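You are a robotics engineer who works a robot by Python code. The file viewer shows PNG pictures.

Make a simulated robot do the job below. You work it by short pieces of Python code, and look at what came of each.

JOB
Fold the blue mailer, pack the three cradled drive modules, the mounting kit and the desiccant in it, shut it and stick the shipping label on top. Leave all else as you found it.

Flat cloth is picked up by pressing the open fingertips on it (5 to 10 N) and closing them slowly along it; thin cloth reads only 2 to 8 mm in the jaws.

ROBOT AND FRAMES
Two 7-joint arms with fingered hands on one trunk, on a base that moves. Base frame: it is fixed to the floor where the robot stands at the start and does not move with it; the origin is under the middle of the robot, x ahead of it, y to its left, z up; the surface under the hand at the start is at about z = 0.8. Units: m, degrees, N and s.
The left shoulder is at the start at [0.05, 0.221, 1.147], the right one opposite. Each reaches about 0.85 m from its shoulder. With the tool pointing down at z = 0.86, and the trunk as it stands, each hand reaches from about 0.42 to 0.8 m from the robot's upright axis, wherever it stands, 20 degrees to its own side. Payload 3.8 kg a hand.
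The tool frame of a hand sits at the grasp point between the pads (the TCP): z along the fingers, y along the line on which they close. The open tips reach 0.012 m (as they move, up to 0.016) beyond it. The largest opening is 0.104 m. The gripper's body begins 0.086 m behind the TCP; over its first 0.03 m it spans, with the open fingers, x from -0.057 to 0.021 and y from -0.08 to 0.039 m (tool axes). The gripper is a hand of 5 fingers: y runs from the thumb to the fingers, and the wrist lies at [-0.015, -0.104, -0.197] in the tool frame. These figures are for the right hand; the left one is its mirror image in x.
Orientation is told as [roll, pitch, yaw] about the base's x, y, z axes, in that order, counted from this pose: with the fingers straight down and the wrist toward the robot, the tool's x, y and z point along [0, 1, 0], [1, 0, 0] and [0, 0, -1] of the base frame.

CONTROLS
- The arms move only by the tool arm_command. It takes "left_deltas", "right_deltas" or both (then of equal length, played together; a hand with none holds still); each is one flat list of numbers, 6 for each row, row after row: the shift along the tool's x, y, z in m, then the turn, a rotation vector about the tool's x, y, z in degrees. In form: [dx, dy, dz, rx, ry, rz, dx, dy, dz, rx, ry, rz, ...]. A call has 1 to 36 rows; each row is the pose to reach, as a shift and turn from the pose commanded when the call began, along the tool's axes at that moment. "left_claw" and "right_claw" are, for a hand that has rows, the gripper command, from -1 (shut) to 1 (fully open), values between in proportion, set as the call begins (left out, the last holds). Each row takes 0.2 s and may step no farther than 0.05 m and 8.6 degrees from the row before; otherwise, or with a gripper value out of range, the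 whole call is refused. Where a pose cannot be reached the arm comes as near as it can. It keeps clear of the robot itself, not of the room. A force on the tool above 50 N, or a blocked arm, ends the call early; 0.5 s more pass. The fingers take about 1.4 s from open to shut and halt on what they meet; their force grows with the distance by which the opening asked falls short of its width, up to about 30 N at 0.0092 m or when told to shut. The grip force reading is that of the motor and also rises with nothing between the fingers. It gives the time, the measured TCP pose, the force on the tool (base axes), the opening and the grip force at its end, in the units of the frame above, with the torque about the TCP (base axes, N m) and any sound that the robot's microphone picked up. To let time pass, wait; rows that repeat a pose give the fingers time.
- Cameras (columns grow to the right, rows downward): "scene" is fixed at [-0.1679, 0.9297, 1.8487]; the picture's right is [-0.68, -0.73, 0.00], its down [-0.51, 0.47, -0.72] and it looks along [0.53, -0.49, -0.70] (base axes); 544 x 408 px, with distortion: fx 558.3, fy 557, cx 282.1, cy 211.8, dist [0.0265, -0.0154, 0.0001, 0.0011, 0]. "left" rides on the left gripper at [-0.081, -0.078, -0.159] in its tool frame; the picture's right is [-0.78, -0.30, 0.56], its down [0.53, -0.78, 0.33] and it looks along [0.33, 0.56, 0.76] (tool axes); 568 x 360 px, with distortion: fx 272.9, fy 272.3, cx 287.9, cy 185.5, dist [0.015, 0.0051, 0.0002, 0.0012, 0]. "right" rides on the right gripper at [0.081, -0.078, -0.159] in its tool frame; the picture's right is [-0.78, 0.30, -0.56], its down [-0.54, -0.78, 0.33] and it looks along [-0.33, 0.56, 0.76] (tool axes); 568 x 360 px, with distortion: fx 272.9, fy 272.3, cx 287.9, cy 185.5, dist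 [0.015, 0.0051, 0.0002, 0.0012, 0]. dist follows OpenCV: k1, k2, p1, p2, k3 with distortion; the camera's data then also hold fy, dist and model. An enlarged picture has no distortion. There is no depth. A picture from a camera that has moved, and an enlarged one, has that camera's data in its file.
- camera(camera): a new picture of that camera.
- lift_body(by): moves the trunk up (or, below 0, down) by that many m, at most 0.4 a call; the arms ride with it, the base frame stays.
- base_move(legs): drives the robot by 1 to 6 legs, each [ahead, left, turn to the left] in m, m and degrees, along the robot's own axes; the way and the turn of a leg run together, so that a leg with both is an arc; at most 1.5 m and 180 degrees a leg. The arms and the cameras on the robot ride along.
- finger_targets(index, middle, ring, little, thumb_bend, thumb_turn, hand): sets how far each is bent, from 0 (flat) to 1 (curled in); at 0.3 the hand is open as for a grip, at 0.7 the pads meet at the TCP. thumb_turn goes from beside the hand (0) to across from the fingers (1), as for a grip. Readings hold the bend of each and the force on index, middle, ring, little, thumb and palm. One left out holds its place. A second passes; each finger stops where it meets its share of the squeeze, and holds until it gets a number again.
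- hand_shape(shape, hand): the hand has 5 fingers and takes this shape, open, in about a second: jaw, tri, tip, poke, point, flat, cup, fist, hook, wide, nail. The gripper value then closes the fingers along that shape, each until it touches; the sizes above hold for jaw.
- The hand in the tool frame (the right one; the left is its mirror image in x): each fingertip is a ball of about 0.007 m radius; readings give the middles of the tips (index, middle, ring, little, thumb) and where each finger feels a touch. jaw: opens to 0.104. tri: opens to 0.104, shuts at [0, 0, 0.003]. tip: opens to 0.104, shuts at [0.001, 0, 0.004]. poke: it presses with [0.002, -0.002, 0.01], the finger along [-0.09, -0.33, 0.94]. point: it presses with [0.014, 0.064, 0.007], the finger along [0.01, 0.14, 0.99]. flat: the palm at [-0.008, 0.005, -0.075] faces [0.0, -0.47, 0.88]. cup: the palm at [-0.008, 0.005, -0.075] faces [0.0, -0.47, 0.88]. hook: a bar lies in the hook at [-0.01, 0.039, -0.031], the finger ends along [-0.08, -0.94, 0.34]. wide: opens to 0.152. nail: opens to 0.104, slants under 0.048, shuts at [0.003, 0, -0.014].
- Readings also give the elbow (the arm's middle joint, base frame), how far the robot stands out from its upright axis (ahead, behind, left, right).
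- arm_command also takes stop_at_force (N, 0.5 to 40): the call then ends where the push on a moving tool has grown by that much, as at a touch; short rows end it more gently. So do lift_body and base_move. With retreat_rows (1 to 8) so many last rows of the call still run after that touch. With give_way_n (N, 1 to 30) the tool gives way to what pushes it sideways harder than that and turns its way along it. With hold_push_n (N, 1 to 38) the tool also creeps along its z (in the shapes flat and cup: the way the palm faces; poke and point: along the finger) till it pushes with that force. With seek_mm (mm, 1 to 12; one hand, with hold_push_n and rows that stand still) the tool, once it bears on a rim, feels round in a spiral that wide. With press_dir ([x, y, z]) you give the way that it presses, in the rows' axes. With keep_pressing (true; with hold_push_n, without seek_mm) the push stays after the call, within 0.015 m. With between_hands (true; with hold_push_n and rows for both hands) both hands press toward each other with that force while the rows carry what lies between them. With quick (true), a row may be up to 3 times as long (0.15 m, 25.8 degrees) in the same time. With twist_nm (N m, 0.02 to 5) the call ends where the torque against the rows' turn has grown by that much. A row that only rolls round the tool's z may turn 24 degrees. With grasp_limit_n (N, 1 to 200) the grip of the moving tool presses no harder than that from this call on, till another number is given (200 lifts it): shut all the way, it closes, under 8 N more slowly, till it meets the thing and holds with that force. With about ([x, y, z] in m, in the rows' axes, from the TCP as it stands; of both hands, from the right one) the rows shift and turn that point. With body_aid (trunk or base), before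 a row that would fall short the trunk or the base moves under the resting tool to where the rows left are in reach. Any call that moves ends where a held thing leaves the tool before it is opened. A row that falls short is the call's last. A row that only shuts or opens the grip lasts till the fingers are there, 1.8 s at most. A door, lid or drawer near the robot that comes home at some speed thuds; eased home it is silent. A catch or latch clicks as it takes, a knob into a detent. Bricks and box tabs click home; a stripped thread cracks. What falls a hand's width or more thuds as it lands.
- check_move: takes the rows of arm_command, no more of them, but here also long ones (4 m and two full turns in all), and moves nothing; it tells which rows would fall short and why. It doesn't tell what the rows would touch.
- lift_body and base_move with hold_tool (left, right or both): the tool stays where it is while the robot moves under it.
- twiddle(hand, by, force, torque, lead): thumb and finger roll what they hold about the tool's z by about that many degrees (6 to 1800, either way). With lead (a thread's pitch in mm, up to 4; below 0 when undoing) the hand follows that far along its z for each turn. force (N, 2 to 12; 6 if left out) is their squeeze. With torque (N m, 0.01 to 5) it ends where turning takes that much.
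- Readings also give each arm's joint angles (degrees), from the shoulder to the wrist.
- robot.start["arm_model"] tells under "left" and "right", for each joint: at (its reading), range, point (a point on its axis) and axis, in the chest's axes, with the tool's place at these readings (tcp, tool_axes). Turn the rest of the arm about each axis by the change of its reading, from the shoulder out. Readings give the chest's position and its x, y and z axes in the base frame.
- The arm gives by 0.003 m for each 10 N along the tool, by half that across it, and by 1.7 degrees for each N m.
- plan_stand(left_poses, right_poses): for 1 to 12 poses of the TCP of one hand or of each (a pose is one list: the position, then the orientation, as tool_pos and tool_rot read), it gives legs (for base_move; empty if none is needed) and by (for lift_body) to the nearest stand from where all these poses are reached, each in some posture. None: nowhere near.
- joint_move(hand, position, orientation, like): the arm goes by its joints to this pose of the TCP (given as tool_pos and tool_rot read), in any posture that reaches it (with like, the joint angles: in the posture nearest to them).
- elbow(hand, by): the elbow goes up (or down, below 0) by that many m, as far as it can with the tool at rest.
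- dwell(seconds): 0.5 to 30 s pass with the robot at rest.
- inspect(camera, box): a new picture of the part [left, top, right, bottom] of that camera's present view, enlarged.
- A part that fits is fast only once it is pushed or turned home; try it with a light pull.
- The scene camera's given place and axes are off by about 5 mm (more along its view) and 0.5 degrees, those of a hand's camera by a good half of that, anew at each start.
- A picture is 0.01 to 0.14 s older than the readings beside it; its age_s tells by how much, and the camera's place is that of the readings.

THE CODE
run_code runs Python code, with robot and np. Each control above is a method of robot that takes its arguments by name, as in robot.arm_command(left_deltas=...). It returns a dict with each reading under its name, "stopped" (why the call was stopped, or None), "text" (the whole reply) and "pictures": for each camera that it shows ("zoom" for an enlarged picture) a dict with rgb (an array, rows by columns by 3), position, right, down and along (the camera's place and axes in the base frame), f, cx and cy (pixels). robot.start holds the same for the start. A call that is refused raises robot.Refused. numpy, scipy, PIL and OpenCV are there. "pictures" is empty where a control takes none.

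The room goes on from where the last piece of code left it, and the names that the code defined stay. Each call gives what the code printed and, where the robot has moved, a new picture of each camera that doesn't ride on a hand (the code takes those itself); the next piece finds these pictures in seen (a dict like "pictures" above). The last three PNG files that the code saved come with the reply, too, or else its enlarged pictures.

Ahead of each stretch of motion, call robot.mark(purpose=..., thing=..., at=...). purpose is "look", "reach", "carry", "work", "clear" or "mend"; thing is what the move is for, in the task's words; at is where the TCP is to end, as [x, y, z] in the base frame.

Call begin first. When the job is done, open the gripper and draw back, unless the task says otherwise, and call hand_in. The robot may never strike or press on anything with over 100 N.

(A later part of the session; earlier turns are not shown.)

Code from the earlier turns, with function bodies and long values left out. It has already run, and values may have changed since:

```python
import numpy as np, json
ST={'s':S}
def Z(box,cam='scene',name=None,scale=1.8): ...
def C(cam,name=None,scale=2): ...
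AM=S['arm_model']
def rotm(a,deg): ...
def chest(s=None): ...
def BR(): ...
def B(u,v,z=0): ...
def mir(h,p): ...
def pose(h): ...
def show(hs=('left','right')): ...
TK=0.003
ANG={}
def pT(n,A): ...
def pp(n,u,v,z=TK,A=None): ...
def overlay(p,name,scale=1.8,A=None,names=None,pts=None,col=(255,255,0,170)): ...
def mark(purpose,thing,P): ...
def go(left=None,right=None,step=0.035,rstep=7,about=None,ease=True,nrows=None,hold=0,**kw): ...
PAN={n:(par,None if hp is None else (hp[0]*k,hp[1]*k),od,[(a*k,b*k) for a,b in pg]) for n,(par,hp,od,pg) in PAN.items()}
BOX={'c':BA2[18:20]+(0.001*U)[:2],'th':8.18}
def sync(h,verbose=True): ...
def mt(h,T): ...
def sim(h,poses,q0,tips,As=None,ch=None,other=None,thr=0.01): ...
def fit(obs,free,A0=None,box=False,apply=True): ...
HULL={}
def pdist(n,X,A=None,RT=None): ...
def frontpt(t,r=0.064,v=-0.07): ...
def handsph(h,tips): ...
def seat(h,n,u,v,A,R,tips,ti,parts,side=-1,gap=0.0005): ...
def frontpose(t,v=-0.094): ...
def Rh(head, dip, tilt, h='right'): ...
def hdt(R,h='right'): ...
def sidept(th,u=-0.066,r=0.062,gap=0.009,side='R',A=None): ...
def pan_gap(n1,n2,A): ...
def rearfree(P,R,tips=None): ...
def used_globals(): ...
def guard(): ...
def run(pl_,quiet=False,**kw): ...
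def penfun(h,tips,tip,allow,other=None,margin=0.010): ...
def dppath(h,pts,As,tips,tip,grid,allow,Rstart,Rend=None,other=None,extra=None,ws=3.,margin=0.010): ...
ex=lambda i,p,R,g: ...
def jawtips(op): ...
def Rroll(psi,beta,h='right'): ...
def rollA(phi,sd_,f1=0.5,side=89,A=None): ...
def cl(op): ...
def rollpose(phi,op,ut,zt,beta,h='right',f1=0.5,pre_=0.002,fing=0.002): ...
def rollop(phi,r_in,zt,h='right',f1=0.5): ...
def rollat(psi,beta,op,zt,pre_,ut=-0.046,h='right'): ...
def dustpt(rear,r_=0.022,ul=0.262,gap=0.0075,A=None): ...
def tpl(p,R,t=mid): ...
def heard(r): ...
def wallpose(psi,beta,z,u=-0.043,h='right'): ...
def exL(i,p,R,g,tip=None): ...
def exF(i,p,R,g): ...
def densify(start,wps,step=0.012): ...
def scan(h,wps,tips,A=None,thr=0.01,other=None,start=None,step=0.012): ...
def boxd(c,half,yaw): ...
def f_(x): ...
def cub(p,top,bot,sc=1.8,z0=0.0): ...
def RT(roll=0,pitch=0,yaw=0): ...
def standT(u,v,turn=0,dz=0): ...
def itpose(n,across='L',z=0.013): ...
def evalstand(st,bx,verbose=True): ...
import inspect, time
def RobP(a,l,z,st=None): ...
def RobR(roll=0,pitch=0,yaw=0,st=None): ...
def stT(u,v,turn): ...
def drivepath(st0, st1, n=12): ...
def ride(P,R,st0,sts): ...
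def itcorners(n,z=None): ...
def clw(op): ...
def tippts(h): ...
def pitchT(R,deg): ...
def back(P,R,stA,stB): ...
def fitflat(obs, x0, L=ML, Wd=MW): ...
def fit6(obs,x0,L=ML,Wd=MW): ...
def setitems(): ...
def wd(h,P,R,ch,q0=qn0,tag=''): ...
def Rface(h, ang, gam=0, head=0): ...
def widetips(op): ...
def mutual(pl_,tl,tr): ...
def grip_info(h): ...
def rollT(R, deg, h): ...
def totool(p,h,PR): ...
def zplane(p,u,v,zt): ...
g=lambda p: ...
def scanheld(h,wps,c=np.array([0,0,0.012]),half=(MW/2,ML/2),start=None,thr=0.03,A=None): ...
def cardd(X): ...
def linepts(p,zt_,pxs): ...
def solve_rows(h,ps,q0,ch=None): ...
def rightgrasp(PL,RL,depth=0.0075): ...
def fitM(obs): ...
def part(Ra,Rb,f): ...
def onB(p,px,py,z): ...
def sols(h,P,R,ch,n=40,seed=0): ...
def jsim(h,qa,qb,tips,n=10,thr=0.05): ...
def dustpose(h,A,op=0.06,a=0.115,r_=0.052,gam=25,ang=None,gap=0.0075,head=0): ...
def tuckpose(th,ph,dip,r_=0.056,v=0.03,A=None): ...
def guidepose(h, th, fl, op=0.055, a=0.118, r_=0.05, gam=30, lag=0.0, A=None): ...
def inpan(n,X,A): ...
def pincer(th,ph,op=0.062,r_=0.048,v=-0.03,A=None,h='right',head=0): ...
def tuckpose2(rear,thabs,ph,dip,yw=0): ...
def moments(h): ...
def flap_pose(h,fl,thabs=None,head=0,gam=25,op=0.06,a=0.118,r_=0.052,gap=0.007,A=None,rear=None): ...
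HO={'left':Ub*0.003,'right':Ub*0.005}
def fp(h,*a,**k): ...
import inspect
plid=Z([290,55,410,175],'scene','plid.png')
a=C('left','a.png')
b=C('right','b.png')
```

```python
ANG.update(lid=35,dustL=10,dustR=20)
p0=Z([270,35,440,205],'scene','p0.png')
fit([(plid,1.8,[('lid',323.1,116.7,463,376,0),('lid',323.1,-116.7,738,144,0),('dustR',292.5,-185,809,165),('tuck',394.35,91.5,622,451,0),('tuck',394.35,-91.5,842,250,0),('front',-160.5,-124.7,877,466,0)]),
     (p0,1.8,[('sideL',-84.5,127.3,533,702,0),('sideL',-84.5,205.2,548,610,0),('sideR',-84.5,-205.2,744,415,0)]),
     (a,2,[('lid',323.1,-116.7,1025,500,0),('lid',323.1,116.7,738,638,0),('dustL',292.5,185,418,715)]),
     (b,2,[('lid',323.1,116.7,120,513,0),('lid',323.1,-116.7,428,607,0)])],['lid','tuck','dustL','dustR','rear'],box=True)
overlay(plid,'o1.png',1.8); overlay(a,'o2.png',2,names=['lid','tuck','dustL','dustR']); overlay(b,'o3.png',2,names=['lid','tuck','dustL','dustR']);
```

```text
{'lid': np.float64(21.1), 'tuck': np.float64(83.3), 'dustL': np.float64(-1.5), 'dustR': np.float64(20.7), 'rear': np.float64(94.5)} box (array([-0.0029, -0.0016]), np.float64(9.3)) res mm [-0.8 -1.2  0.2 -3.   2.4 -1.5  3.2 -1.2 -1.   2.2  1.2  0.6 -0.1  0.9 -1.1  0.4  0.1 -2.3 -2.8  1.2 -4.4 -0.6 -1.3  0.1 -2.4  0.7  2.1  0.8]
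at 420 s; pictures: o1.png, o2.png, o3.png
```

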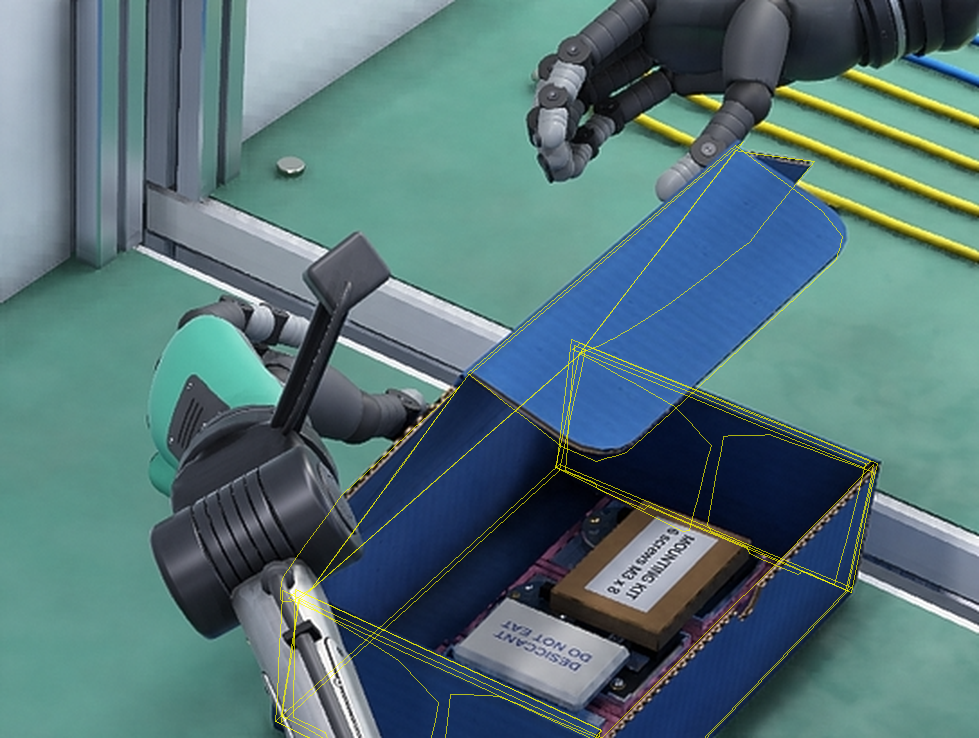

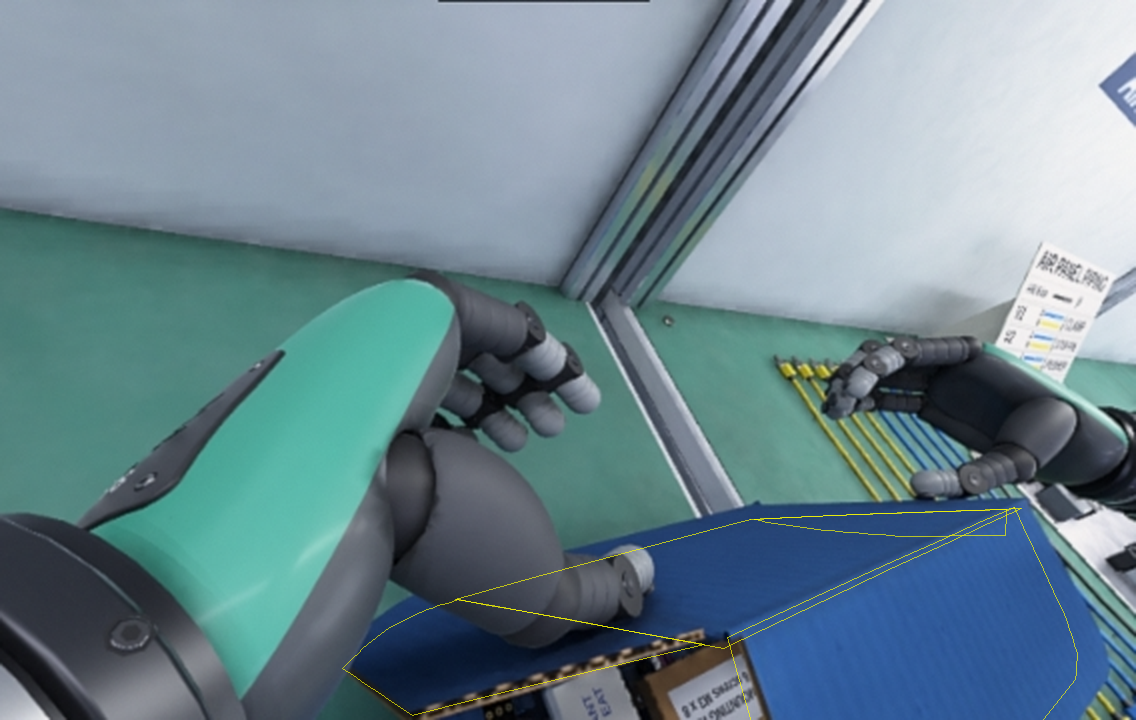

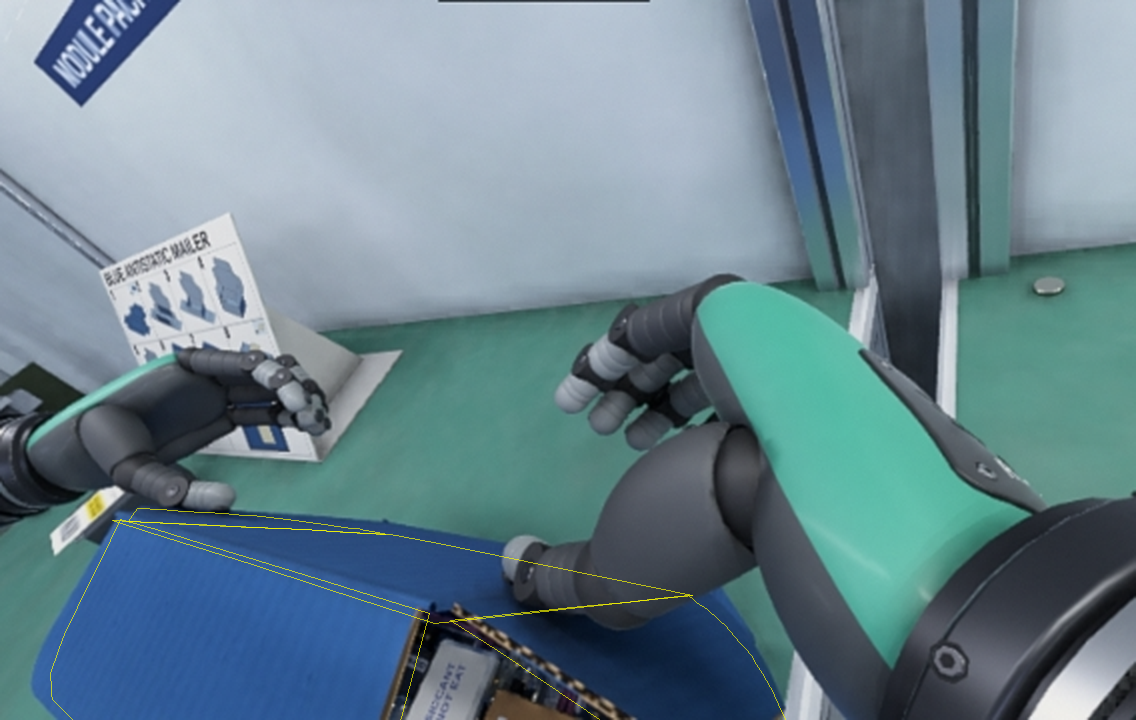

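```python
Ub,Vb=BR()[:,0],BR()[:,1]
for h in ('right','left'):
    c_,r_,nm_=handsph(h,ST['s'][h+'_fingertips'])
    print(h,np.round(ST['s'][h+'_fingertips'],4).tolist())
    if h=='right':
        for x_,y_,z_ in zip(c_,r_,nm_): print('  ',z_,np.round(x_,3),round(y_,4))
    P_,R_=pose(h); X_=P_-HO[h]+c_@R_.T
    for n_ in ('lid','dustR' if h=='right' else 'dustL'):
        d_=pdist(n_,X_)-r_; i_=d_.argmin(); print(h,n_,nm_[i_],round(d_[i_]*1000,1),np.round(inpan(n_,X_[i_],ANG)*1000))
print({k:v for k,v in ST['s'].items() if 'chest' in k or 'trunk' in k or 'touch' in k or 'bend' in k})
```

```text
right [[0.0057, 0.0317, 0.0043], [-0.012, 0.0316, 0.0036], [-0.0269, 0.0325, 0.0004], [-0.0432, 0.0349, -0.0125], [0.0008, -0.0327, 0.0032]]
   index [ 0.012  0.029 -0.079] 0.012
   index [ 0.011  0.033 -0.068] 0.0112
   index [ 0.01   0.037 -0.058] 0.0105
   index [ 0.01   0.041 -0.047] 0.0098
   index [ 0.009  0.046 -0.037] 0.009
   index [ 0.009  0.046 -0.037] 0.009
   index [ 0.008  0.044 -0.026] 0.0085
   index [ 0.007  0.042 -0.015] 0.008
   indexdist [ 0.007  0.042 -0.015] 0.008
   indexdist [ 0.006  0.037 -0.005] 0.0075
   indextip [0.006 0.032 0.004] 0.007
   palm [ 0.002 -0.04  -0.118] 0.018
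   palm [ 0.005 -0.023 -0.108] 0.017
   palm [ 0.007 -0.005 -0.098] 0.016
   palm [ 0.01   0.012 -0.089] 0.015
   palm [ 0.012  0.029 -0.079] 0.014
   middle [-0.009  0.034 -0.083] 0.012
   middle [-0.009  0.039 -0.071] 0.0112
   middle [-0.01   0.044 -0.06 ] 0.0105
   middle [-0.01   0.05  -0.048] 0.0098
   middle [-0.011  0.055 -0.036] 0.009
   middle [-0.011  0.055 -0.036] 0.009
   middle [-0.011  0.052 -0.024] 0.0085
   middle [-0.011  0.05  -0.013] 0.008
   middledist [-0.011  0.05  -0.013] 0.008
   middledist [-0.012  0.041 -0.004] 0.0075
   middletip [-0.012  0.032  0.004] 0.007
   palm [-0.01  -0.04  -0.118] 0.018
   palm [-0.01  -0.022 -0.109] 0.017
   palm [-0.01  -0.003 -0.1  ] 0.016
   palm [-0.009  0.016 -0.092] 0.015
   palm [-0.009  0.034 -0.083] 0.014
   ring [-0.029  0.03  -0.084] 0.012
   ring [-0.029  0.035 -0.073] 0.0112
   ring [-0.028  0.04  -0.062] 0.0105
   ring [-0.028  0.045 -0.052] 0.0098
   ring [-0.028  0.05  -0.041] 0.009
   ring [-0.028  0.05  -0.041] 0.009
   ring [-0.028  0.048 -0.029] 0.0085
   ring [-0.027  0.046 -0.018] 0.008
   ringdist [-0.027  0.046 -0.018] 0.008
   ringdist [-0.027  0.039 -0.009] 0.0075
   ringtip [-0.027  0.032  0.   ] 0.007
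   palm [-0.022 -0.04  -0.118] 0.018
   palm [-0.024 -0.022 -0.11 ] 0.017
   palm [-0.026 -0.005 -0.101] 0.016
   palm [-0.027  0.013 -0.092] 0.015
   palm [-0.029  0.03  -0.084] 0.014
   little [-0.047  0.022 -0.085] 0.012
   little [-0.047  0.026 -0.076] 0.0112
   little [-0.046  0.031 -0.068] 0.0105
   little [-0.046  0.035 -0.059] 0.0098
   little [-0.045  0.039 -0.05 ] 0.009
   little [-0.045  0.039 -0.05 ] 0.009
   little [-0.045  0.039 -0.041] 0.0085
   little [-0.044  0.039 -0.031] 0.008
   littledist [-0.044  0.039 -0.031] 0.008
   littledist [-0.044  0.037 -0.022] 0.0075
   littletip [-0.043  0.035 -0.012] 0.007
   palm [-0.033 -0.04  -0.118] 0.018
   palm [-0.037 -0.024 -0.11 ] 0.017
   palm [-0.04  -0.009 -0.102] 0.016
   palm [-0.044  0.006 -0.093] 0.015
   palm [-0.047  0.022 -0.085] 0.014
   thumbbase [ 0.    -0.024 -0.079] 0.016
   thumbbase [ 0.    -0.027 -0.068] 0.015
   thumbbase [ 0.    -0.03  -0.058] 0.014
   thumbbase [ 0.    -0.034 -0.047] 0.013
   thumb [ 0.    -0.035 -0.044] 0.011
   thumb [ 0.    -0.037 -0.036] 0.0105
   thumb [ 0.    -0.039 -0.029] 0.01
   thumb [ 0.001 -0.041 -0.022] 0.0095
   thumb [ 0.001 -0.043 -0.015] 0.009
   thumbdist [ 0.001 -0.043 -0.015] 0.008
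   thumbdist [ 0.001 -0.04  -0.009] 0.0077
   thumbdist [ 0.001 -0.036 -0.003] 0.0073
   thumbtip [ 0.001 -0.033  0.003] 0.007
   flange [-0.015 -0.062 -0.141] 0.042
   flange [-0.015 -0.076 -0.159] 0.0435
   flange [-0.015 -0.09  -0.178] 0.045
   wrist [-0.015 -0.104 -0.197] 0.06
   cam [ 0.086 -0.085 -0.169] 0.027
   cam [ 0.05  -0.09  -0.177] 0.012
right lid thumbdist -2.5 [ 288. -117.   -5.]
right dustR thumb -4.7 [ 295. -126.   -4.]
left [[-0.0059, 0.032, 0.0043], [0.0114, 0.0317, 0.0044], [0.0279, 0.0329, 0.0], [0.0415, 0.0341, -0.0122], [-0.0003, -0.0332, 0.003]]
left lid thumbdist 0.6 [288. 118.  -8.]
left dustL thumb -4.9 [295. 130.  -4.]
{'left_bend': [0.5, 0.51, 0.51, 0.51, 0.51, 1.0], 'right_bend': [0.5, 0.51, 0.51, 0.51, 0.52, 1.0], 'right_touch': [None, None, None, None, [-0.0043, -0.0387, 0.0047]], 'trunk travel left (down, up)': [-0.225, 0.231], 'chest position': [0.0204, -0.1193, 1.153], 'chest axes': [[0.9896, -0.0272, -0.1411], [0.0274, 0.9996, -0.0001], [0.141, -0.0037, 0.99]]}
at 420 s; pictures: none, as the robot has not moved
```

```python
def closest(n,X,A):
    R,t=pT(n,A); Y=((X-B(0,0,0))@BR()-t)@R
    a_,e=HULL[n]; w=Y[:,None,:2]-a_[None]; s=np.clip((w*e).sum(2)/(e*e).sum(1),0,1); dv=w-s[...,None]*e; d=np.linalg.norm(dv,axis=2); j=d.argmin(1)
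    cr=e[:,0]*w[...,1]-e[:,1]*w[...,0]; ins=(cr>=0).all(1)|(cr<=0).all(1)
    Q=Y.copy(); Q[:,:2]-=np.where(ins[:,None],0,dv[np.arange(len(Y)),j]); Q[:,2]=np.clip(Y[:,2],0,TK)
    return (Q@R.T+t)@BR().T+B(0,0,0),Q
def axis_of(n,A):
    par,hp,od,_=PAN[n]; R,t=pT(par,A); return B(*(R@np.array([hp[0]/1000,hp[1]/1000,TK/2])+t)),BR()@R@np.cross([od[0],od[1],0],[0,0,1])
CHAIN={'dustR':['dustR','lid','rear'],'dustL':['dustL','lid','rear'],'lid':['lid','rear'],'tuck':['tuck','lid','rear']}
def qsim(paths,tips,A0,rest,ratio=0.66,mu=0.7,N=25,panels=('dustR','dustL','lid'),log=None):
    # paths {h:[(P,R)..]} true poses; over-damped crease model with bristle friction
    A=dict(A0); rest=dict(rest); K={'lid':0.0035,'rear':0.0037,'tuck':0.0034,'dustR':0.0035*ratio,'dustL':0.0035*ratio}; J=list(K); out=[]; br={}
    HS={h:handsph(h,mt(h,tips[h])) for h in paths}; HS={h:(c[[i for i,x in enumerate(nm) if x not in('palm','wrist','cam','flange')]],r[[i for i,x in enumerate(nm) if x not in('palm','wrist','cam','flange')]],[x for x in nm if x not in('palm','wrist','cam','flange')]) for h,(c,r,nm) in HS.items()}
    n=len(list(paths.values())[0]); prev=None
    for k in range(n-1):
        for t in np.arange(1,N+1)/N:
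            XS={}
            for h,p in paths.items():
                XS[h]=(1-t)*(p[k][0]+HS[h][0]@p[k][1].T)+t*(p[k+1][0]+HS[h][0]@p[k+1][1].T)
            for it in range(4):
                tau={j:0 for j in J}; AX={j:axis_of(j,A) for j in J}; Ft=np.zeros(3); info={}
                for h in paths:
                    for pn in panels:
                        Q,Ql=closest(pn,XS[h],A); dv=Q-XS[h]; dd=np.linalg.norm(dv,axis=1); g=dd-HS[h][1]; i=g.argmin(); key=(h,pn)
                        if g[i]>=0: br.pop(key,None); continue
                        nn=dv[i]/dd[i]; fn=-g[i]*1500; R_,t_=pT(pn,A); Ql_s=((XS[h]-B(0,0,0))@BR()-t_)@R_; Rw=BR()@R_
                        s0,old=br.get(key,(np.zeros(3),Ql_s)); s=s0+(Ql_s[i]-old[i]); nl=Rw.T@nn; s=s-nl*(s@nl); ft=s*1500
                        if np.linalg.norm(ft)>mu*fn: ft*=mu*fn/np.linalg.norm(ft); s=ft/1500
                        br[key]=(s,Ql_s); F=fn*nn+Rw@ft; Ft+=F; info[key]=(HS[h][2][i],round(fn,1),np.round(Ql[i,:2]*1000).astype(int).tolist())
                        for j in CHAIN[pn]: tau[j]+=np.cross(Q[i]-AX[j][0],F)@AX[j][1]
                for j in J:
                    e=A[j]-rest[j]
                    if abs(e)>45: rest[j]=A[j]-45*np.sign(e); e=45*np.sign(e)
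                    x=tau[j]-K[j]*e; x=np.sign(x)*max(0,abs(x)-K[j]*12)
                    A[j]+=x*{'lid':0.5,'rear':0.2,'tuck':3,'dustR':3,'dustL':3}[j]
                    if j=='rear': A[j]=float(np.clip(A[j],88.5,94.5))
                    elif j!='lid': A[j]=min(A[j],135)
        out.append((dict(A),info,BR().T@Ft))
        if log: print(k+1,{j:round(float(A[j])) for j in log},'abs',round(A['lid']+A['rear']-90),np.round(BR().T@Ft,1),info)
    return out,rest
OPD=0.05; TJ={'left':jawtips(0.05),'right':jawtips(0.05)}
def sweep(h,lst,a=0.082,r_=0.056,gam=25):
    return [flap_pose(h,fl,thabs=th,op=0.05,a=a,r_=(r if r else r_),gam=gam,rear=re_)[0] for fl,th,re_,r in lst]
A0={**ANG,'rear':89,'lid':10,'dustL':5,'dustR':15}; rest0={'lid':0,'rear':50,'tuck':79,'dustR':5,'dustL':0}
lst=[(-5,8,89,0),(15,14,90,0),(30,19,92,0),(45,22,93,0),(60,22,93,0),(75,21,92,0),(90,19,91,0),(108,17,90,0)]
t0=time.time()
o,_=qsim({'right':sweep('right',lst)},TJ,A0,rest0,0.66,0.7,N=40,panels=('dustR','lid'),log=['rear','lid','dustR']); print(time.time()-t0)
```

```text
1 {'rear': 89, 'lid': 11, 'dustR': 21} abs 11 [-1.1  0.  -0.1] {('right', 'dustR'): ('thumbdist', np.float64(0.9), [247, -185])}
2 {'rear': 92, 'lid': 16, 'dustR': 31} abs 18 [-1.5  0.4 -0.3] {('right', 'dustR'): ('thumbtip', np.float64(1.6), [242, -174])}
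3 {'rear': 93, 'lid': 19, 'dustR': 44} abs 22 [-1.4  1.8 -0.4] {('right', 'dustR'): ('thumbtip', np.float64(2.3), [242, -173])}
4 {'rear': 93, 'lid': 19, 'dustR': 58} abs 22 [-1.   2.5 -0.2] {('right', 'dustR'): ('thumbtip', np.float64(2.7), [242, -173])}
5 {'rear': 92, 'lid': 19, 'dustR': 73} abs 21 [-0.6  2.6 -0.1] {('right', 'dustR'): ('thumbtip', np.float64(2.7), [242, -173])}
6 {'rear': 91, 'lid': 18, 'dustR': 88} abs 19 [-0.8  2.6  0.4] {('right', 'dustR'): ('thumbtip', np.float64(2.6), [242, -174])}
7 {'rear': 89, 'lid': 18, 'dustR': 106} abs 17 [-1.   3.4  0.6] {('right', 'dustR'): ('thumbtip', np.float64(2.7), [242, -174]), ('right', 'lid'): ('indextip', np.float64(1.2), [247, -104])}
4.40573525428772
at 420 s; pictures: none, as the robot has not moved
```

```python
A1={**ANG,'rear':88.5,'lid':5.5,'dustL':3,'dustR':8}; rest1={'lid':0,'rear':50,'tuck':79,'dustR':3,'dustL':0}
old=[(fl,4,88.5,0) for fl in (-12,10,30,50,70,90,110)]
def two(lst,**k): return {h:sweep(h,lst,**k) for h in ('left','right')}
for ratio,mu in ((0.66,0.7),(0.5,0.5),(0.66,1.0)):
    o,_=qsim(two(old,a=0.118,r_=0.052),TJ,A1,rest1,ratio,mu,N=30); print('old',ratio,mu,[(round(x[0]['lid']+x[0]['rear']-90),round(x[0]['dustR'])) for x in o],np.round(o[-1][2],1))
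lst=[(-5,8,89,0.062),(12,14,92,0.062),(28,22,94,0.06),(45,26,94,0.058),(60,25,94,0.057),(75,22,94,0.056),(90,19,93,0.056),(105,17,92,0.056)]
for ratio,mu in ((0.66,0.7),(0.66,0.4),(1.0,0.7),(1.0,1.0)):
    o,_=qsim(two(lst,a=0.078),TJ,A0,rest0,ratio,mu,N=30); print('new',ratio,mu,[(round(x[0]['lid']+x[0]['rear']-90),round(x[0]['dustR']),round(x[0]['dustL']),round(x[2][0],1)) for x in o])
```

```text
old 0.66 0.7 [(7, 8), (12, 12), (18, 14), (23, 15), (27, 15), (29, 15)] [-0.9 -0.  -0.5]
old 0.5 0.5 [(7, 9), (12, 13), (17, 16), (22, 17), (27, 17), (29, 17)] [-0.9 -0.1 -0.5]
old 0.66 1.0 [(7, 8), (12, 12), (18, 14), (23, 15), (27, 15), (29, 15)] [-0.9 -0.1 -0.6]
new 0.66 0.7 [(13, 16, 16, np.float64(-1.5)), (23, 26, 26, np.float64(-2.0)), (27, 42, 42, np.float64(-2.2)), (27, 57, 57, np.float64(-1.2)), (23, 73, 73, np.float64(-1.4)), (20, 88, 88, np.float64(-1.3)), (18, 103, 103, np.float64(-1.2))]
new 0.66 0.4 [(13, 16, 16, np.float64(-1.4)), (23, 26, 25, np.float64(-2.0)), (30, 39, 39, np.float64(-3.1)), (34, 50, 50, np.float64(-2.9)), (34, 64, 64, np.float64(-1.7)), (30, 86, 86, np.float64(-1.0)), (27, 106, 106, np.float64(-0.8))]
new 1.0 0.7 [(13, 15, 15, np.float64(-1.6)), (25, 23, 23, np.float64(-3.8)), (32, 35, 35, np.float64(-4.2)), (34, 48, 48, np.float64(-3.6)), (29, 67, 67, np.float64(-1.5)), (25, 86, 86, np.float64(-1.0)), (23, 104, 104, np.float64(-0.8))]
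new 1.0 1.0 [(13, 15, 15, np.float64(-1.6)), (24, 23, 23, np.float64(-3.5)), (28, 40, 40, np.float64(-2.5)), (26, 57, 57, np.float64(-0.9)), (22, 73, 73, np.float64(-1.2)), (19, 88, 88, np.float64(-1.1)), (17, 102, 102, np.float64(-1.3))]
at 420 s; pictures: none, as the robot has not moved
```

```python
src=inspect.getsource(qsim).replace("def qsim(","def qsim2(").replace("n=len(list(paths.values())[0]); prev=None","n=len(list(paths.values())[0]); c00=BOX['c'].copy(); th00=BOX['th']; BOX['c']=c00+(BR()@np.r_[off,0])[:2]")
src=src.replace("log=None):","log=None,off=(0,0),fb=0.33):").replace("Ft=np.zeros(3); info={}","Ft=np.zeros(3); info={}; Mz=0").replace("Ft+=F;","Ft+=F; Mz+=np.cross(Q[i]-B(0,0,0),F)[2];")
src=src.replace("        out.append((dict(A),info,BR().T@Ft))","                g3=np.r_[Ft[:2],Mz/0.085]; ex=np.linalg.norm(g3)-fb*max(0.5,5-Ft[2])\n                if ex>0: g3*=ex/np.linalg.norm(g3)*1e-4; BOX['c']=BOX['c']+g3[:2]; BOX['th']+=np.degrees(g3[2]/0.085)\n        out.append((dict(A),info,BR().T@Ft,np.r_[(BR().T@np.r_[BOX['c']-c00,0])[:2]*1000,BOX['th']-th00]))")
src=src.replace("    return out,rest","    BOX['c']=c00; BOX['th']=th00\n    return out,rest").replace("round(fn,1)","round(float(fn),1)").replace("np.round(BR().T@Ft,1),info)","np.round(BR().T@Ft,1),np.round(out[-1][3]),info)")
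exec(src); BOX0={'c':BOX['c'].copy(),'th':BOX['th']}; print(BOX0)
def rep(tag,o): print(tag,[(round(x[0]['lid']+x[0]['rear']-90),round(x[0]['dustR']),round(x[0]['dustL']),round(float(x[2][0]),1),round(float(x[3][0]))) for x in o],np.round(o[-1][3]),[v[2] for v in o[-1][1].values()])
cands={'A':[(-5,8,89,0.062),(12,14,92,0.062),(28,22,94,0.06),(45,26,94,0.058),(60,25,94,0.057),(75,22,94,0.056),(90,19,93,0.056),(105,17,92,0.056)],
'B':[(-5,8,89,0.064),(12,14,92,0.064),(28,19,93,0.062),(45,19,93,0.06),(60,17,92,0.058),(75,15,91,0.057),(90,14,91,0.056),(105,14,91,0.056)],
'C':[(-5,8,89,0.068),(12,14,92,0.068),(28,22,93,0.064),(45,22,93,0.061),(60,20,92,0.059),(75,17,91,0.057),(90,16,91,0.056),(105,16,91,0.056)]}
for k_,l_ in cands.items():
    for ratio,mu in ((0.66,0.7),(0.66,0.4),(1.0,0.8)):
        o,_=qsim2(two(l_,a=0.078),TJ,A0,rest0,ratio,mu,N=25); rep(f'{k_} {ratio} {mu}',o)
print(BOX)
```

```text
{'c': array([ 0.5958, -0.1288]), 'th': np.float64(9.298170291905192)}
A 0.66 0.7 [(12, 18, 11, -1.1, -4), (20, 27, 20, -1.1, -9), (27, 38, 30, -1.8, -12), (28, 49, 41, -1.6, -14), (26, 67, 58, -0.6, -15), (21, 90, 82, -0.7, -16), (18, 108, 103, -1.0, -16)] [-16.  -3.   2.] [[234, 156], [236, -163]]
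A 0.66 0.4 [(12, 18, 11, -1.2, -4), (20, 27, 20, -1.3, -9), (27, 36, 28, -2.3, -13), (32, 41, 31, -2.6, -19), (37, 42, 32, -2.6, -25), (42, 41, 27, -2.6, -29), (43, 31, 19, -1.4, -32)] [-32.  10.   2.] [[239, 117], [239, 117], [234, -117], [234, -117]]
A 1.0 0.8 [(12, 17, 10, -1.2, -4), (22, 24, 18, -1.2, -9), (29, 33, 26, -2.3, -13), (34, 37, 29, -2.6, -18), (38, 38, 29, -2.5, -25), (42, 36, 24, -2.5, -28), (43, 26, 16, -0.6, -30)] [-30.  12.   2.] [[235, -119], [235, -117]]
B 0.66 0.7 [(12, 18, 11, -1.2, -4), (19, 26, 18, -1.1, -8), (24, 32, 24, -1.9, -11), (27, 37, 27, -2.2, -15), (31, 39, 27, -2.3, -20), (36, 39, 23, -2.6, -25), (38, 35, 18, -0.6, -29)] [-29.  17.   4.] [[238, -125]]
B 0.66 0.4 [(12, 18, 11, -1.2, -4), (19, 25, 18, -1.4, -9), (24, 30, 23, -2.2, -12), (29, 32, 23, -2.3, -17), (33, 32, 23, -2.2, -21), (38, 32, 21, -2.3, -24), (41, 26, 17, -1.8, -28)] [-28.   7.   1.] [[243, 119], [243, 117], [236, -117], [236, -117]]
B 1.0 0.8 [(12, 17, 10, -1.3, -4), (20, 24, 16, -1.4, -8), (25, 28, 21, -2.0, -13), (29, 29, 21, -2.3, -18), (33, 29, 21, -2.2, -22), (37, 28, 18, -2.4, -25), (39, 23, 14, -1.0, -29)] [-29.  11.   2.] [[241, 117], [241, 117], [237, -120], [237, -117]]
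<string>:17: RuntimeWarning: invalid value encountered in divide
<string>:20: RuntimeWarning: invalid value encountered in cast
Traceback (most recent call last):
  File "code266", line 12, in <module>
    o,_=qsim2(two(l_,a=0.078),TJ,A0,rest0,ratio,mu,N=25); rep(f'{k_} {ratio} {mu}',o)
                                                          ~~~^^^^^^^^^^^^^^^^^^^^^^^^
  File "code266", line 6, in rep
    def rep(tag,o): print(tag,[(round(x[0]['lid']+x[0]['rear']-90),round(x[0]['dustR']),round(x[0]['dustL']),round(float(x[2][0]),1),round(float(x[3][0]))) for x in o],np.round(o[-1][3]),[v[2] for v in o[-1][1].values()])
                                ~~~~~^^^^^^^^^^^^^^^^^^^^^^^^^^^^^
ValueError: cannot convert float NaN to integer
at 420 s; pictures: none, as the robot has not moved
```

```python
BOX.update(c=BOX0['c'].copy(),th=BOX0['th']); Ub,Vb=BR()[:,0],BR()[:,1]
src2=src.replace("if ex>0: g3*=ex/np.linalg.norm(g3)*1e-4","if ex>0 and it==7: g3*=ex/np.linalg.norm(g3)*2.5e-4").replace("for it in range(4)","for it in range(8)").replace("nn=dv[i]/dd[i]","nn=dv[i]/max(dd[i],1e-6)")
exec(src2)
def AA(th,re_,**k): return {**ANG,'rear':re_,'lid':th+90-re_,**k}
def fing(h,fl,th,re_,a=0.115,r_=0.053,ang=15,gam=25,op=0.06,gap=0.007):
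    n='dustR' if h=='right' else 'dustL'; s=-1 if h=='right' else 1
    A=AA(th,re_,**{n:fl}); X=pp(n,0.1603+a,s*(0.1167+r_),-gap,A); R=rotm(Vb,-ang)@rotm(Ub,s*gam)@Rface(h,0,0)
    return (X-R@mir(h,jawtips(op)[0]),R)
def thb(h,fl,th,re_,a=0.088,r_=0.056,ang=None,gam=25,op=0.05,gap=0.007,head=0):
    n='dustR' if h=='right' else 'dustL'; s=-1 if h=='right' else 1
    A=AA(th,re_,**{n:fl}); X=pp(n,0.1603+a,s*(0.1167+r_),-gap,A); R=rotm(Vb,-(th if ang is None else ang))@rotm(Ub,s*gam)@rotm([0,0,1],s*head)@Rface(h,0,0)
    return (X-R@mir(h,jawtips(op)[4]),R)
RS=[thb('right',fl,th,re_,r_=r) for fl,th,re_,r in [(-5,14,90,0.062),(12,17,91,0.062),(28,20,92,0.06),(45,21,92,0.058),(60,21,92,0.057),(75,20,92,0.056),(90,19,91,0.056),(102,19,91,0.056),(112,19,91,0.057)]]
o,rs=qsim2({'right':RS},TJ,AA(15,90,dustR=15,dustL=5),rest0,0.66,0.7,N=20,panels=('dustR','lid'),log=['rear','lid','dustR'],fb=3)
LS=[fing('left',fl,th,re_,r_=r,a=0.112) for fl,th,re_,r in [(0,18,91,0.05),(15,20,92,0.051),(30,21,92,0.052),(45,21,92,0.053),(60,21,92,0.054),(75,20,92,0.055),(88,19,91,0.055),(98,19,91,0.055)]]
G=[(20,91,0.088,0.112),(26,92,0.092,0.115),(33,93,0.1,0.12),(40,94,0.108,0.123),(47,94,0.115,0.125)]
LG=[fing('left',98,th,re_,a=al,r_=0.054) for th,re_,ar,al in G[1:]]; RG=[thb('right',112,th,re_,a=ar,r_=0.057) for th,re_,ar,al in G[1:]]
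TJ2={'left':jawtips(0.06),'right':jawtips(0.05)}
o2,rs2=qsim2({'left':LS+LG,'right':[RS[-1]]*len(LS)+RG},TJ2,o[-1][0],rs,0.66,0.7,N=20,log=['rear','lid','dustR','dustL'])
```

```text
1 {'rear': 89, 'lid': 15, 'dustR': 19} abs 14 [-0.9 -0.1 -0.2] [0. 0. 0.] {('right', 'dustR'): ('thumbdist', 0.8, [251, -185])}
2 {'rear': 90, 'lid': 18, 'dustR': 31} abs 18 [-0.9  1.1 -0.7] [0. 0. 0.] {('right', 'dustR'): ('thumbtip', 1.5, [248, -179])}
3 {'rear': 91, 'lid': 19, 'dustR': 46} abs 20 [-0.4  2.4 -0.6] [0. 0. 0.] {('right', 'dustR'): ('thumbtip', 2.2, [248, -177])}
4 {'rear': 90, 'lid': 19, 'dustR': 61} abs 20 [-0.2  2.4 -0.8] [0. 0. 0.] {('right', 'dustR'): ('thumbtip', 2.3, [248, -177])}
5 {'rear': 90, 'lid': 19, 'dustR': 75} abs 19 [-0.4  2.2 -0.4] [0. 0. 0.] {('right', 'dustR'): ('thumbtip', 2.3, [248, -178])}
6 {'rear': 89, 'lid': 19, 'dustR': 88} abs 18 [-1.9  4.5 -0.8] [0. 0. 0.] {('right', 'dustR'): ('indextip', 3.0, [254, -117]), ('right', 'lid'): ('indextip', 2.2, [254, -117])}
7 {'rear': 90, 'lid': 20, 'dustR': 100} abs 19 [-1.6  4.3  0.5] [0. 0. 0.] {('right', 'dustR'): ('thumbtip', 2.4, [249, -174]), ('right', 'lid'): ('indextip', 3.0, [254, -110])}
8 {'rear': 90, 'lid': 20, 'dustR': 110} abs 19 [-1.6  3.7  0.5] [0. 0. 0.] {('right', 'dustR'): ('thumbtip', 2.3, [249, -175]), ('right', 'lid'): ('indextip', 2.1, [254, -100])}
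1 {'rear': 90, 'lid': 20, 'dustR': 110, 'dustL': 14} abs 20 [-0.7  0.7 -0.2] [-0.  1.  1.] {('left', 'dustL'): ('indextip', 1.4, [272, 167]), ('right', 'dustR'): ('thumbtip', 1.7, [250, -174]), ('right', 'lid'): ('indextip', 0.7, [254, -101])}
2 {'rear': 90, 'lid': 21, 'dustR': 110, 'dustL': 26} abs 21 [-0.6  0.3 -0.5] [-1.  1.  2.] {('left', 'dustL'): ('indextip', 1.9, [271, 166]), ('right', 'dustR'): ('thumbtip', 1.7, [252, -173]), ('right', 'lid'): ('middletip', 0.2, [239, -109])}
3 {'rear': 90, 'lid': 21, 'dustR': 110, 'dustL': 39} abs 22 [-0.5 -0.5 -0.2] [-1.  1.  2.] {('left', 'dustL'): ('indextip', 2.7, [271, 166]), ('right', 'dustR'): ('thumbtip', 2.1, [252, -173]), ('right', 'lid'): ('middletip', 0.1, [239, -110])}
4 {'rear': 90, 'lid': 21, 'dustR': 110, 'dustL': 55} abs 22 [-0.7 -0.7  0.2] [-1.  1.  2.] {('left', 'dustL'): ('indextip', 2.9, [271, 166]), ('right', 'dustR'): ('thumbtip', 2.2, [252, -173]), ('right', 'lid'): ('middletip', 0.2, [239, -110])}
5 {'rear': 90, 'lid': 21, 'dustR': 110, 'dustL': 71} abs 21 [-1.3 -0.6  0.8] [-1.  0.  2.] {('left', 'dustL'): ('indextip', 3.0, [272, 166]), ('right', 'dustR'): ('thumbtip', 2.2, [252, -174]), ('right', 'lid'): ('middletip', 0.8, [239, -109])}
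6 {'rear': 90, 'lid': 21, 'dustR': 110, 'dustL': 86} abs 20 [-0.8  0.1 -0.2] [-2.  0.  2.] {('left', 'dustL'): ('indextip', 3.0, [272, 165]), ('right', 'dustR'): ('thumbtip', 2.1, [251, -174]), ('right', 'lid'): ('middletip', 1.2, [239, -109])}
7 {'rear': 90, 'lid': 21, 'dustR': 110, 'dustL': 97} abs 20 [-1.1  0.3 -0.2] [-2.  0.  2.] {('left', 'dustL'): ('indextip', 2.9, [272, 166]), ('right', 'dustR'): ('thumbtip', 2.0, [251, -175]), ('right', 'lid'): ('middletip', 1.3, [239, -109])}
8 {'rear': 92, 'lid': 23, 'dustR': 110, 'dustL': 97} abs 25 [-1.6  0.2  0.9] [-3.  0.  1.] {('left', 'dustL'): ('indextip', 2.1, [272, 167]), ('right', 'dustR'): ('thumbtip', 2.2, [251, -175]), ('right', 'lid'): ('indextip', 1.5, [257, -101])}
9 {'rear': 94, 'lid': 24, 'dustR': 110, 'dustL': 97} abs 28 [-2.  -0.   1.5] [-8.  1. -0.] {('left', 'dustL'): ('indextip', 1.8, [272, 173]), ('right', 'dustR'): ('thumbtip', 1.9, [251, -174]), ('right', 'lid'): ('indextip', 1.9, [261, -100])}
10 {'rear': 94, 'lid': 28, 'dustR': 110, 'dustL': 97} abs 32 [-2.4 -0.3  1.1] [-13.  -0.  -2.] {('left', 'dustL'): ('indextip', 1.8, [270, 179]), ('right', 'dustR'): ('thumbtip', 1.5, [251, -174]), ('right', 'lid'): ('indextip', 2.5, [265, -99])}
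11 {'rear': 94, 'lid': 33, 'dustR': 110, 'dustL': 97} abs 38 [-2.1 -0.5  0.6] [-16.  -1.  -3.] {('left', 'dustL'): ('indextip', 2.0, [269, 182]), ('right', 'dustR'): ('thumbtip', 1.5, [251, -173]), ('right', 'lid'): ('indextip', 2.6, [266, -99])}
at 420 s; pictures: none, as the robot has not moved
```

```python
RS=[thb('right',fl,th,re_,r_=r,a=0.118,op=0.058) for fl,th,re_,r in [(-5,14,90,0.06),(12,17,91,0.06),(28,19,92,0.058),(45,20,92,0.056),(60,20,92,0.055),(75,20,92,0.055),(90,19,91,0.055),(102,19,91,0.055),(112,19,91,0.055)]]
TJ1={'left':jawtips(0.06),'right':jawtips(0.058)}
o,rs=qsim2({'right':RS},TJ1,AA(15,90,dustR=15,dustL=5),rest0,0.66,0.7,N=20,panels=('dustR','lid'),log=['rear','lid','dustR'],fb=3)
LS=[fing('left',fl,th,re_,r_=r,a=0.12) for fl,th,re_,r in [(0,18,91,0.052),(15,20,92,0.053),(30,21,92,0.054),(45,21,92,0.055),(60,21,92,0.055),(75,20,92,0.055),(88,19,91,0.055),(98,19,91,0.055)]]
o2,rs2=qsim2({'left':LS,'right':[RS[-1]]*len(LS)},TJ1,o[-1][0],rs,0.66,0.7,N=20,log=['rear','lid','dustR','dustL'])
G=[(19,91,0.118,0.12),(26,93,0.117,0.119),(33,94,0.116,0.118),(40,94,0.115,0.117),(47,94,0.114,0.116),(50,94,0.114,0.116)]
LG=[fing('left',97,th,re_,a=al,r_=0.052) for th,re_,ar,al in G]; RG=[thb('right',110,th,re_,a=ar,r_=0.055,op=0.049) for th,re_,ar,al in G]
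TJ2={'left':jawtips(0.06),'right':jawtips(0.049)}
o3,rs3=qsim2({'left':LG,'right':RG},TJ2,o2[-1][0],rs2,0.66,0.7,N=20,log=['rear','lid','dustR','dustL'])
ch=chest(); qr=np.array(ST['s']['right_joint angles']); ql=np.array(ST['s']['left_joint angles'])
sim('right',[(P+HO['right'],R) for P,R in RS+RG[1:]],qr,jawtips(0.055),[o[0][0]]+[x[0] for x in o]+[x[0] for x in o3],ch)
sim('left',[(P+HO['left'],R) for P,R in LS+LG[1:]],ql,jawtips(0.06),[o[-1][0]]+[x[0] for x in o2]+[x[0] for x in o3],ch);
```

```text
1 {'rear': 89, 'lid': 16, 'dustR': 18} abs 15 [-0.9 -0.3 -0.1] [0. 0. 0.] {('right', 'dustR'): ('thumbdist', 0.7, [282, -184])}
2 {'rear': 90, 'lid': 18, 'dustR': 29} abs 19 [-0.9  1.6  0.1] [0. 0. 0.] {('right', 'dustR'): ('thumbtip', 1.5, [279, -176])}
3 {'rear': 91, 'lid': 20, 'dustR': 42} abs 21 [-0.7  2.7  0.1] [0. 0. 0.] {('right', 'dustR'): ('thumbtip', 2.3, [279, -172])}
4 {'rear': 91, 'lid': 20, 'dustR': 58} abs 21 [-0.6  2.9  0.2] [0. 0. 0.] {('right', 'dustR'): ('thumbtip', 2.7, [280, -171])}
5 {'rear': 91, 'lid': 20, 'dustR': 73} abs 21 [-0.9  2.4  0.1] [0. 0. 0.] {('right', 'dustR'): ('thumbtip', 2.5, [280, -172])}
6 {'rear': 90, 'lid': 20, 'dustR': 88} abs 20 [-0.6  2.5  0.2] [0. 0. 0.] {('right', 'dustR'): ('thumbtip', 2.5, [280, -172])}
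7 {'rear': 89, 'lid': 20, 'dustR': 100} abs 20 [-0.8  2.6 -0. ] [0. 0. 0.] {('right', 'dustR'): ('thumbtip', 2.4, [279, -173])}
8 {'rear': 89, 'lid': 20, 'dustR': 110} abs 19 [-0.7  2.8 -0.1] [0. 0. 0.] {('right', 'dustR'): ('thumbtip', 2.4, [279, -173])}
1 {'rear': 89, 'lid': 21, 'dustR': 110, 'dustL': 15} abs 20 [-0.6  0.9 -0.3] [-0.  1.  1.] {('left', 'dustL'): ('indextip', 1.4, [280, 168]), ('right', 'dustR'): ('thumbtip', 1.4, [280, -173])}
2 {'rear': 90, 'lid': 21, 'dustR': 110, 'dustL': 27} abs 21 [-0.6  0.3 -0.6] [-1.  1.  2.] {('left', 'dustL'): ('indextip', 1.9, [279, 168]), ('right', 'dustR'): ('thumbtip', 1.6, [282, -172])}
3 {'rear': 90, 'lid': 22, 'dustR': 110, 'dustL': 40} abs 21 [-0.5 -0.3 -0.5] [-1.  1.  3.] {('left', 'dustL'): ('indextip', 2.6, [279, 168]), ('right', 'dustR'): ('thumbtip', 2.0, [282, -172])}
4 {'rear': 89, 'lid': 22, 'dustR': 110, 'dustL': 56} abs 21 [-0.5 -0.9 -0.1] [-1.  1.  3.] {('left', 'dustL'): ('indextip', 2.9, [279, 168]), ('right', 'dustR'): ('thumbtip', 1.9, [282, -172])}
5 {'rear': 89, 'lid': 22, 'dustR': 110, 'dustL': 72} abs 21 [-0.6 -1.3  0.3] [-1.  1.  3.] {('left', 'dustL'): ('indextip', 2.9, [280, 167]), ('right', 'dustR'): ('thumbtip', 1.5, [282, -174])}
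6 {'rear': 88, 'lid': 21, 'dustR': 109, 'dustL': 87} abs 20 [ 0.  -1.5 -0.2] [-1.  1.  3.] {('left', 'dustL'): ('indextip', 2.8, [280, 168]), ('right', 'dustR'): ('thumbtip', 1.2, [281, -177])}
7 {'rear': 88, 'lid': 21, 'dustR': 109, 'dustL': 97} abs 19 [-0.5 -1.4 -0.3] [-1.  1.  3.] {('left', 'dustL'): ('indextip', 2.7, [280, 168]), ('right', 'dustR'): ('thumbtip', 1.2, [281, -177])}
1 {'rear': 91, 'lid': 26, 'dustR': 108, 'dustL': 96} abs 26 [ 0.2  0.  -1.9] [-0. -0. -0.] {('left', 'dustL'): ('indextip', 1.4, [281, 171]), ('right', 'dustR'): ('thumbtip', 1.6, [279, -174]), ('right', 'lid'): ('indextip', 2.7, [283, -103])}
2 {'rear': 92, 'lid': 31, 'dustR': 108, 'dustL': 96} abs 33 [ 0.8 -0.1 -2.9] [-0. -0. -0.] {('left', 'dustL'): ('indextip', 1.4, [280, 171]), ('right', 'dustR'): ('thumbtip', 1.6, [277, -174]), ('right', 'lid'): ('indextip', 3.1, [282, -103])}
3 {'rear': 93, 'lid': 36, 'dustR': 108, 'dustL': 96} abs 39 [ 1.2 -0.1 -3.1] [-0. -0. -0.] {('left', 'dustL'): ('indextip', 1.4, [277, 171]), ('right', 'dustR'): ('thumbtip', 1.6, [275, -174]), ('right', 'lid'): ('indextip', 3.3, [281, -103])}
4 {'rear': 94, 'lid': 41, 'dustR': 108, 'dustL': 96} abs 46 [ 1.6 -0.2 -3.2] [-0. -0. -0.] {('left', 'dustL'): ('indextip', 1.4, [275, 171]), ('right', 'dustR'): ('thumbtip', 1.5, [272, -174]), ('right', 'lid'): ('indextip', 3.5, [279, -103])}
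5 {'rear': 94, 'lid': 44, 'dustR': 108, 'dustL': 96} abs 49 [ 1.6 -0.2 -3.1] [-0. -0. -0.] {('left', 'dustL'): ('indextip', 1.4, [275, 171]), ('right', 'dustR'): ('thumbtip', 1.5, [272, -174]), ('right', 'lid'): ('indextip', 3.5, [279, -103])}
    0 q[ 75  16 -13  25  96 -68 -20] e0.000/0 w[-0.01 -0.37  0.25] right 
    1 q[ 63  20 -12  45  98 -66 -15] e0.000/0 w[-0.04 -0.37  0.24] right dustR:thumbdist 5
    2 q[ 56  22 -11  56  99 -64 -13] e0.000/0 w[-0.06 -0.36  0.23] right dustR:thumbtip 4
    3 q[ 51  23 -10  63 100 -62 -12] e0.000/0 w[-0.07 -0.35  0.22] right dustR:thumbtip 3
    4 q[ 48  24 -11  68 100 -61 -10] e0.000/0 w[-0.08 -0.34  0.22] right dustR:thumbtip 2
    5 q[ 46  25 -12  72 100 -59  -8] e0.000/0 w[-0.09 -0.33  0.22] right dustR:thumbtip 0
    6 q[ 45  25 -14  74  99 -57  -5] e0.000/0 w[-0.09 -0.32  0.22] right dustR:thumbtip -1
    7 q[ 45  25 -15  75  98 -55  -4] e0.000/0 w[-0.09 -0.3   0.22] right dustR:thumbtip -3
    8 q[ 45  24 -16  76  98 -54  -3] e0.000/0 w[-0.09 -0.29  0.22] right dustR:thumbtip -4
    9 q[ 38  24 -12  80 102 -53 -13] e0.000/0 w[-0.11 -0.3   0.19] right lid:indextip 6; dustR:thumbtip -1
    10 q[ 34  22  -9  81 107 -53 -25] e0.000/0 w[-0.13 -0.3   0.17] right lid:indextip 5; dustR:thumbtip -1
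    11 q[ 30  19  -6  80 111 -55 -37] e0.000/0 w[-0.13 -0.3   0.14] right lid:indextip 5; dustR:thumbtip -1
    12 q[ 29  16  -3  78 115 -58 -49] e0.000/0 w[-0.14 -0.3   0.11] right lid:indextip 4; dustR:thumbtip -1
    13 q[ 28  15  -2  77 117 -60 -54] e0.000/0 w[-0.14 -0.3   0.1 ] right lid:indextip 4; dustR:thumbtip -1
    0 q[ 25  62 -24 109  96 -16  30] e0.000/0 w[-0.1   0.36  0.22] left dustL:middletip 8
    1 q[ 21  65 -23 112  96 -13  31] e0.000/0 w[-0.12  0.36  0.22] left dustL:indextip -1
    2 q[ 18  68 -23 115  93  -9  34] e0.000/0 w[-0.13  0.36  0.21] left dustL:indextip -3
    3 q[ 16  70 -24 118  83  -7  44] e0.000/0 w[-0.14  0.36  0.21] left dustL:indextip -4
    4 q[ 12  65 -19 120  71 -10  53] e0.000/0 w[-0.15  0.35  0.2 ] left dustL:indextip -3
    5 q[ 10  60 -17 121  64 -14  56] e0.000/0 w[-0.16  0.33  0.2 ] left dustL:indextip -2
    6 q[ 11  56 -17 121  60 -17  57] e0.000/0 w[-0.16  0.32  0.2 ] left dustL:indextip -1
    7 q[ 11  53 -17 121  57 -19  58] e0.000/0 w[-0.16  0.31  0.2 ] left dustL:indextip -1
    8 q[  8  54 -16 122  55 -17  58] e0.000/0 w[-0.17  0.31  0.19] left dustL:indextip -1
    9 q[  5  53 -16 123  54 -15  58] e0.000/0 w[-0.18  0.31  0.18] left dustL:indextip -1
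    10 q[  3  53 -16 123  53 -13  57] e0.000/0 w[-0.19  0.31  0.16] left dustL:indextip -1
    11 q[  1  53 -18 122  52 -11  56] e0.000/0 w[-0.19  0.31  0.15] left sideL:ringtip 7; spL:ringtip 6; dustL:indextip -1
    12 q[  1  53 -18 121  52 -10  56] e0.000/0 w[-0.2   0.31  0.14] left efL:ringtip 8; sideL:ringtip 2; spL:ringtip 3; inL:ringtip 8; dustL:indextip -1
at 420 s; pictures: none, as the robot has not moved
```

```python
print([AM['right']['range'][i] for i in range(7)])
def Rs(h,ang,gam=25,head=0):
    s=-1 if h=='right' else 1
    return rotm(Vb,-ang)@rotm([0,0,1],-s*head)@rotm(Ub,s*gam)@Rface(h,0,0)
print(BR().T@Rs('left',0,25,10)[:,2],BR().T@Rs('right',0,25,10)[:,2],BR().T@pose('left')[1][:,2],BR().T@pose('left')[1][:,1])
An={**ANG,'dustL':4}
def lp(a,r,z,R,A=An): return (pp('dustL',0.1603+a,0.1167+r,z,A)+HO['left'],R)
RL1=Rs('left',20,25,5)
LW=[lp(0.118,0.03,-0.051,Rs('left',6,25,5)),lp(0.115,0.078,-0.049,Rs('left',13,25,5)),lp(0.115,0.087,-0.036,Rs('left',16,25,5)),lp(0.115,0.087,-0.008,RL1),lp(0.115,0.077,0.0015,RL1),lp(0.115,0.052,0.0015,RL1)]
print(inpan('dustL',pose('left')[0]-HO['left'],An))
P_,R_=pose('left')
sim('left',[(P-HO['left'],R) for P,R in densify((P_,R_),LW,0.012)],ql,jawtips(0.05),[An]*99,ch);
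```

```text
[[-66.0, 170.0], [-23.0, 147.0], [-147.0, 147.0], [2.0, 144.0], [-164.0, 164.0], [-115.0, 115.0], [-172.0, 172.0]]
[-0.1574 -0.8925 -0.4226] [-0.1574  0.8925 -0.4226] [-0.0848 -0.9001 -0.4272] [ 0.9943 -0.1045  0.0227]
[ 0.2717  0.1092 -0.0397]
    0 q[ 48  48 -34  92  91 -37  39] e0.000/0 w[-0.02  0.32  0.27] left lid:thumbtip 6; dustL:thumb 3
    1 q[ 47  50 -33  93  93 -36  36] e0.000/0 w[-0.02  0.33  0.27] left dustL:thumb 6
    2 q[ 45  51 -31  93  95 -36  33] e0.000/0 w[-0.02  0.34  0.27] left dustL:thumb 9
    3 q[ 43  52 -29  93  98 -35  29] e0.000/0 w[-0.03  0.36  0.26] left dustL:thumb 8
    4 q[ 40  52 -26  93 101 -35  24] e0.000/0 w[-0.03  0.37  0.26] left dustL:thumb 8
    5 q[ 38  53 -23  93 103 -35  19] e0.000/0 w[-0.03  0.38  0.25] left dustL:thumbtip 10
    6 q[ 34  53 -20  94 106 -35  14] e0.000/0 w[-0.04  0.39  0.25] left dustL:thumbtip 10
    7 q[ 30  53 -17  96 108 -34  10] e0.000/0 w[-0.05  0.4   0.24] left 
    8 q[ 26  53 -14  98 108 -32   8] e0.000/0 w[-0.06  0.4   0.23] left 
    9 q[ 22  53 -12 101 109 -31   5] e0.000/0 w[-0.07  0.4   0.22] left 
    10 q[ 20  53 -11 103 107 -29   6] e0.000/0 w[-0.08  0.39  0.22] left 
    11 q[ 21  52 -13 104 105 -28   8] e0.000/0 w[-0.08  0.38  0.22] left 
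    12 q[ 22  52 -16 104 102 -26  11] e0.000/0 w[-0.08  0.37  0.22] left 
    13 q[ 23  52 -16 104 101 -26  12] e0.000/0 w[-0.08  0.36  0.22] left
at 420 s; pictures: none, as the robot has not moved
```

```python
sync('left',False); mark('mend','left dust flap, to hold the lid',LW[-1][0])
go(left=LW,step=0.022,rstep=6)
show(); a=C('left','a.png'); overlay(a,'a.png',2,names=['lid','tuck','dustL']); plid=Z([280,55,420,195],'scene','plid.png')
```

```text
| left joints allow a turn about the tool's z of: [160.0, 0.0]
left tcpB [0.0281 0.1679 0.1793] rpyB [-63.5 -20.   -5.1] F [-0.1  0.3  0. ] open 0.0501 ff [0.0, 0.0, 0.1, 0.0, 0.0, 0.0] q [ 25.  54. -20. 104. 105. -23.  10.]
    idx [0.0563 0.1588 0.1934] mid [0.062  0.166  0.1787] thumb [-0.0029  0.1678  0.1669]
right tcpB [ 0.069  -0.1131  0.1957] rpyB [64.9 -3.   2.2] F [ 1.3 -0.6  1.1] open 0.0501 ff [0.1, 0.0, 0.1, 0.1, 1.6, 0.0] q [ 61.  19. -19.  57.  89. -66.   8.]
    idx [ 0.1002 -0.1055  0.2007] mid [ 0.1013 -0.1136  0.185 ] thumb [ 0.0367 -0.1116  0.1918]
at 422 s; pictures: scene, a.png, plid.png
```

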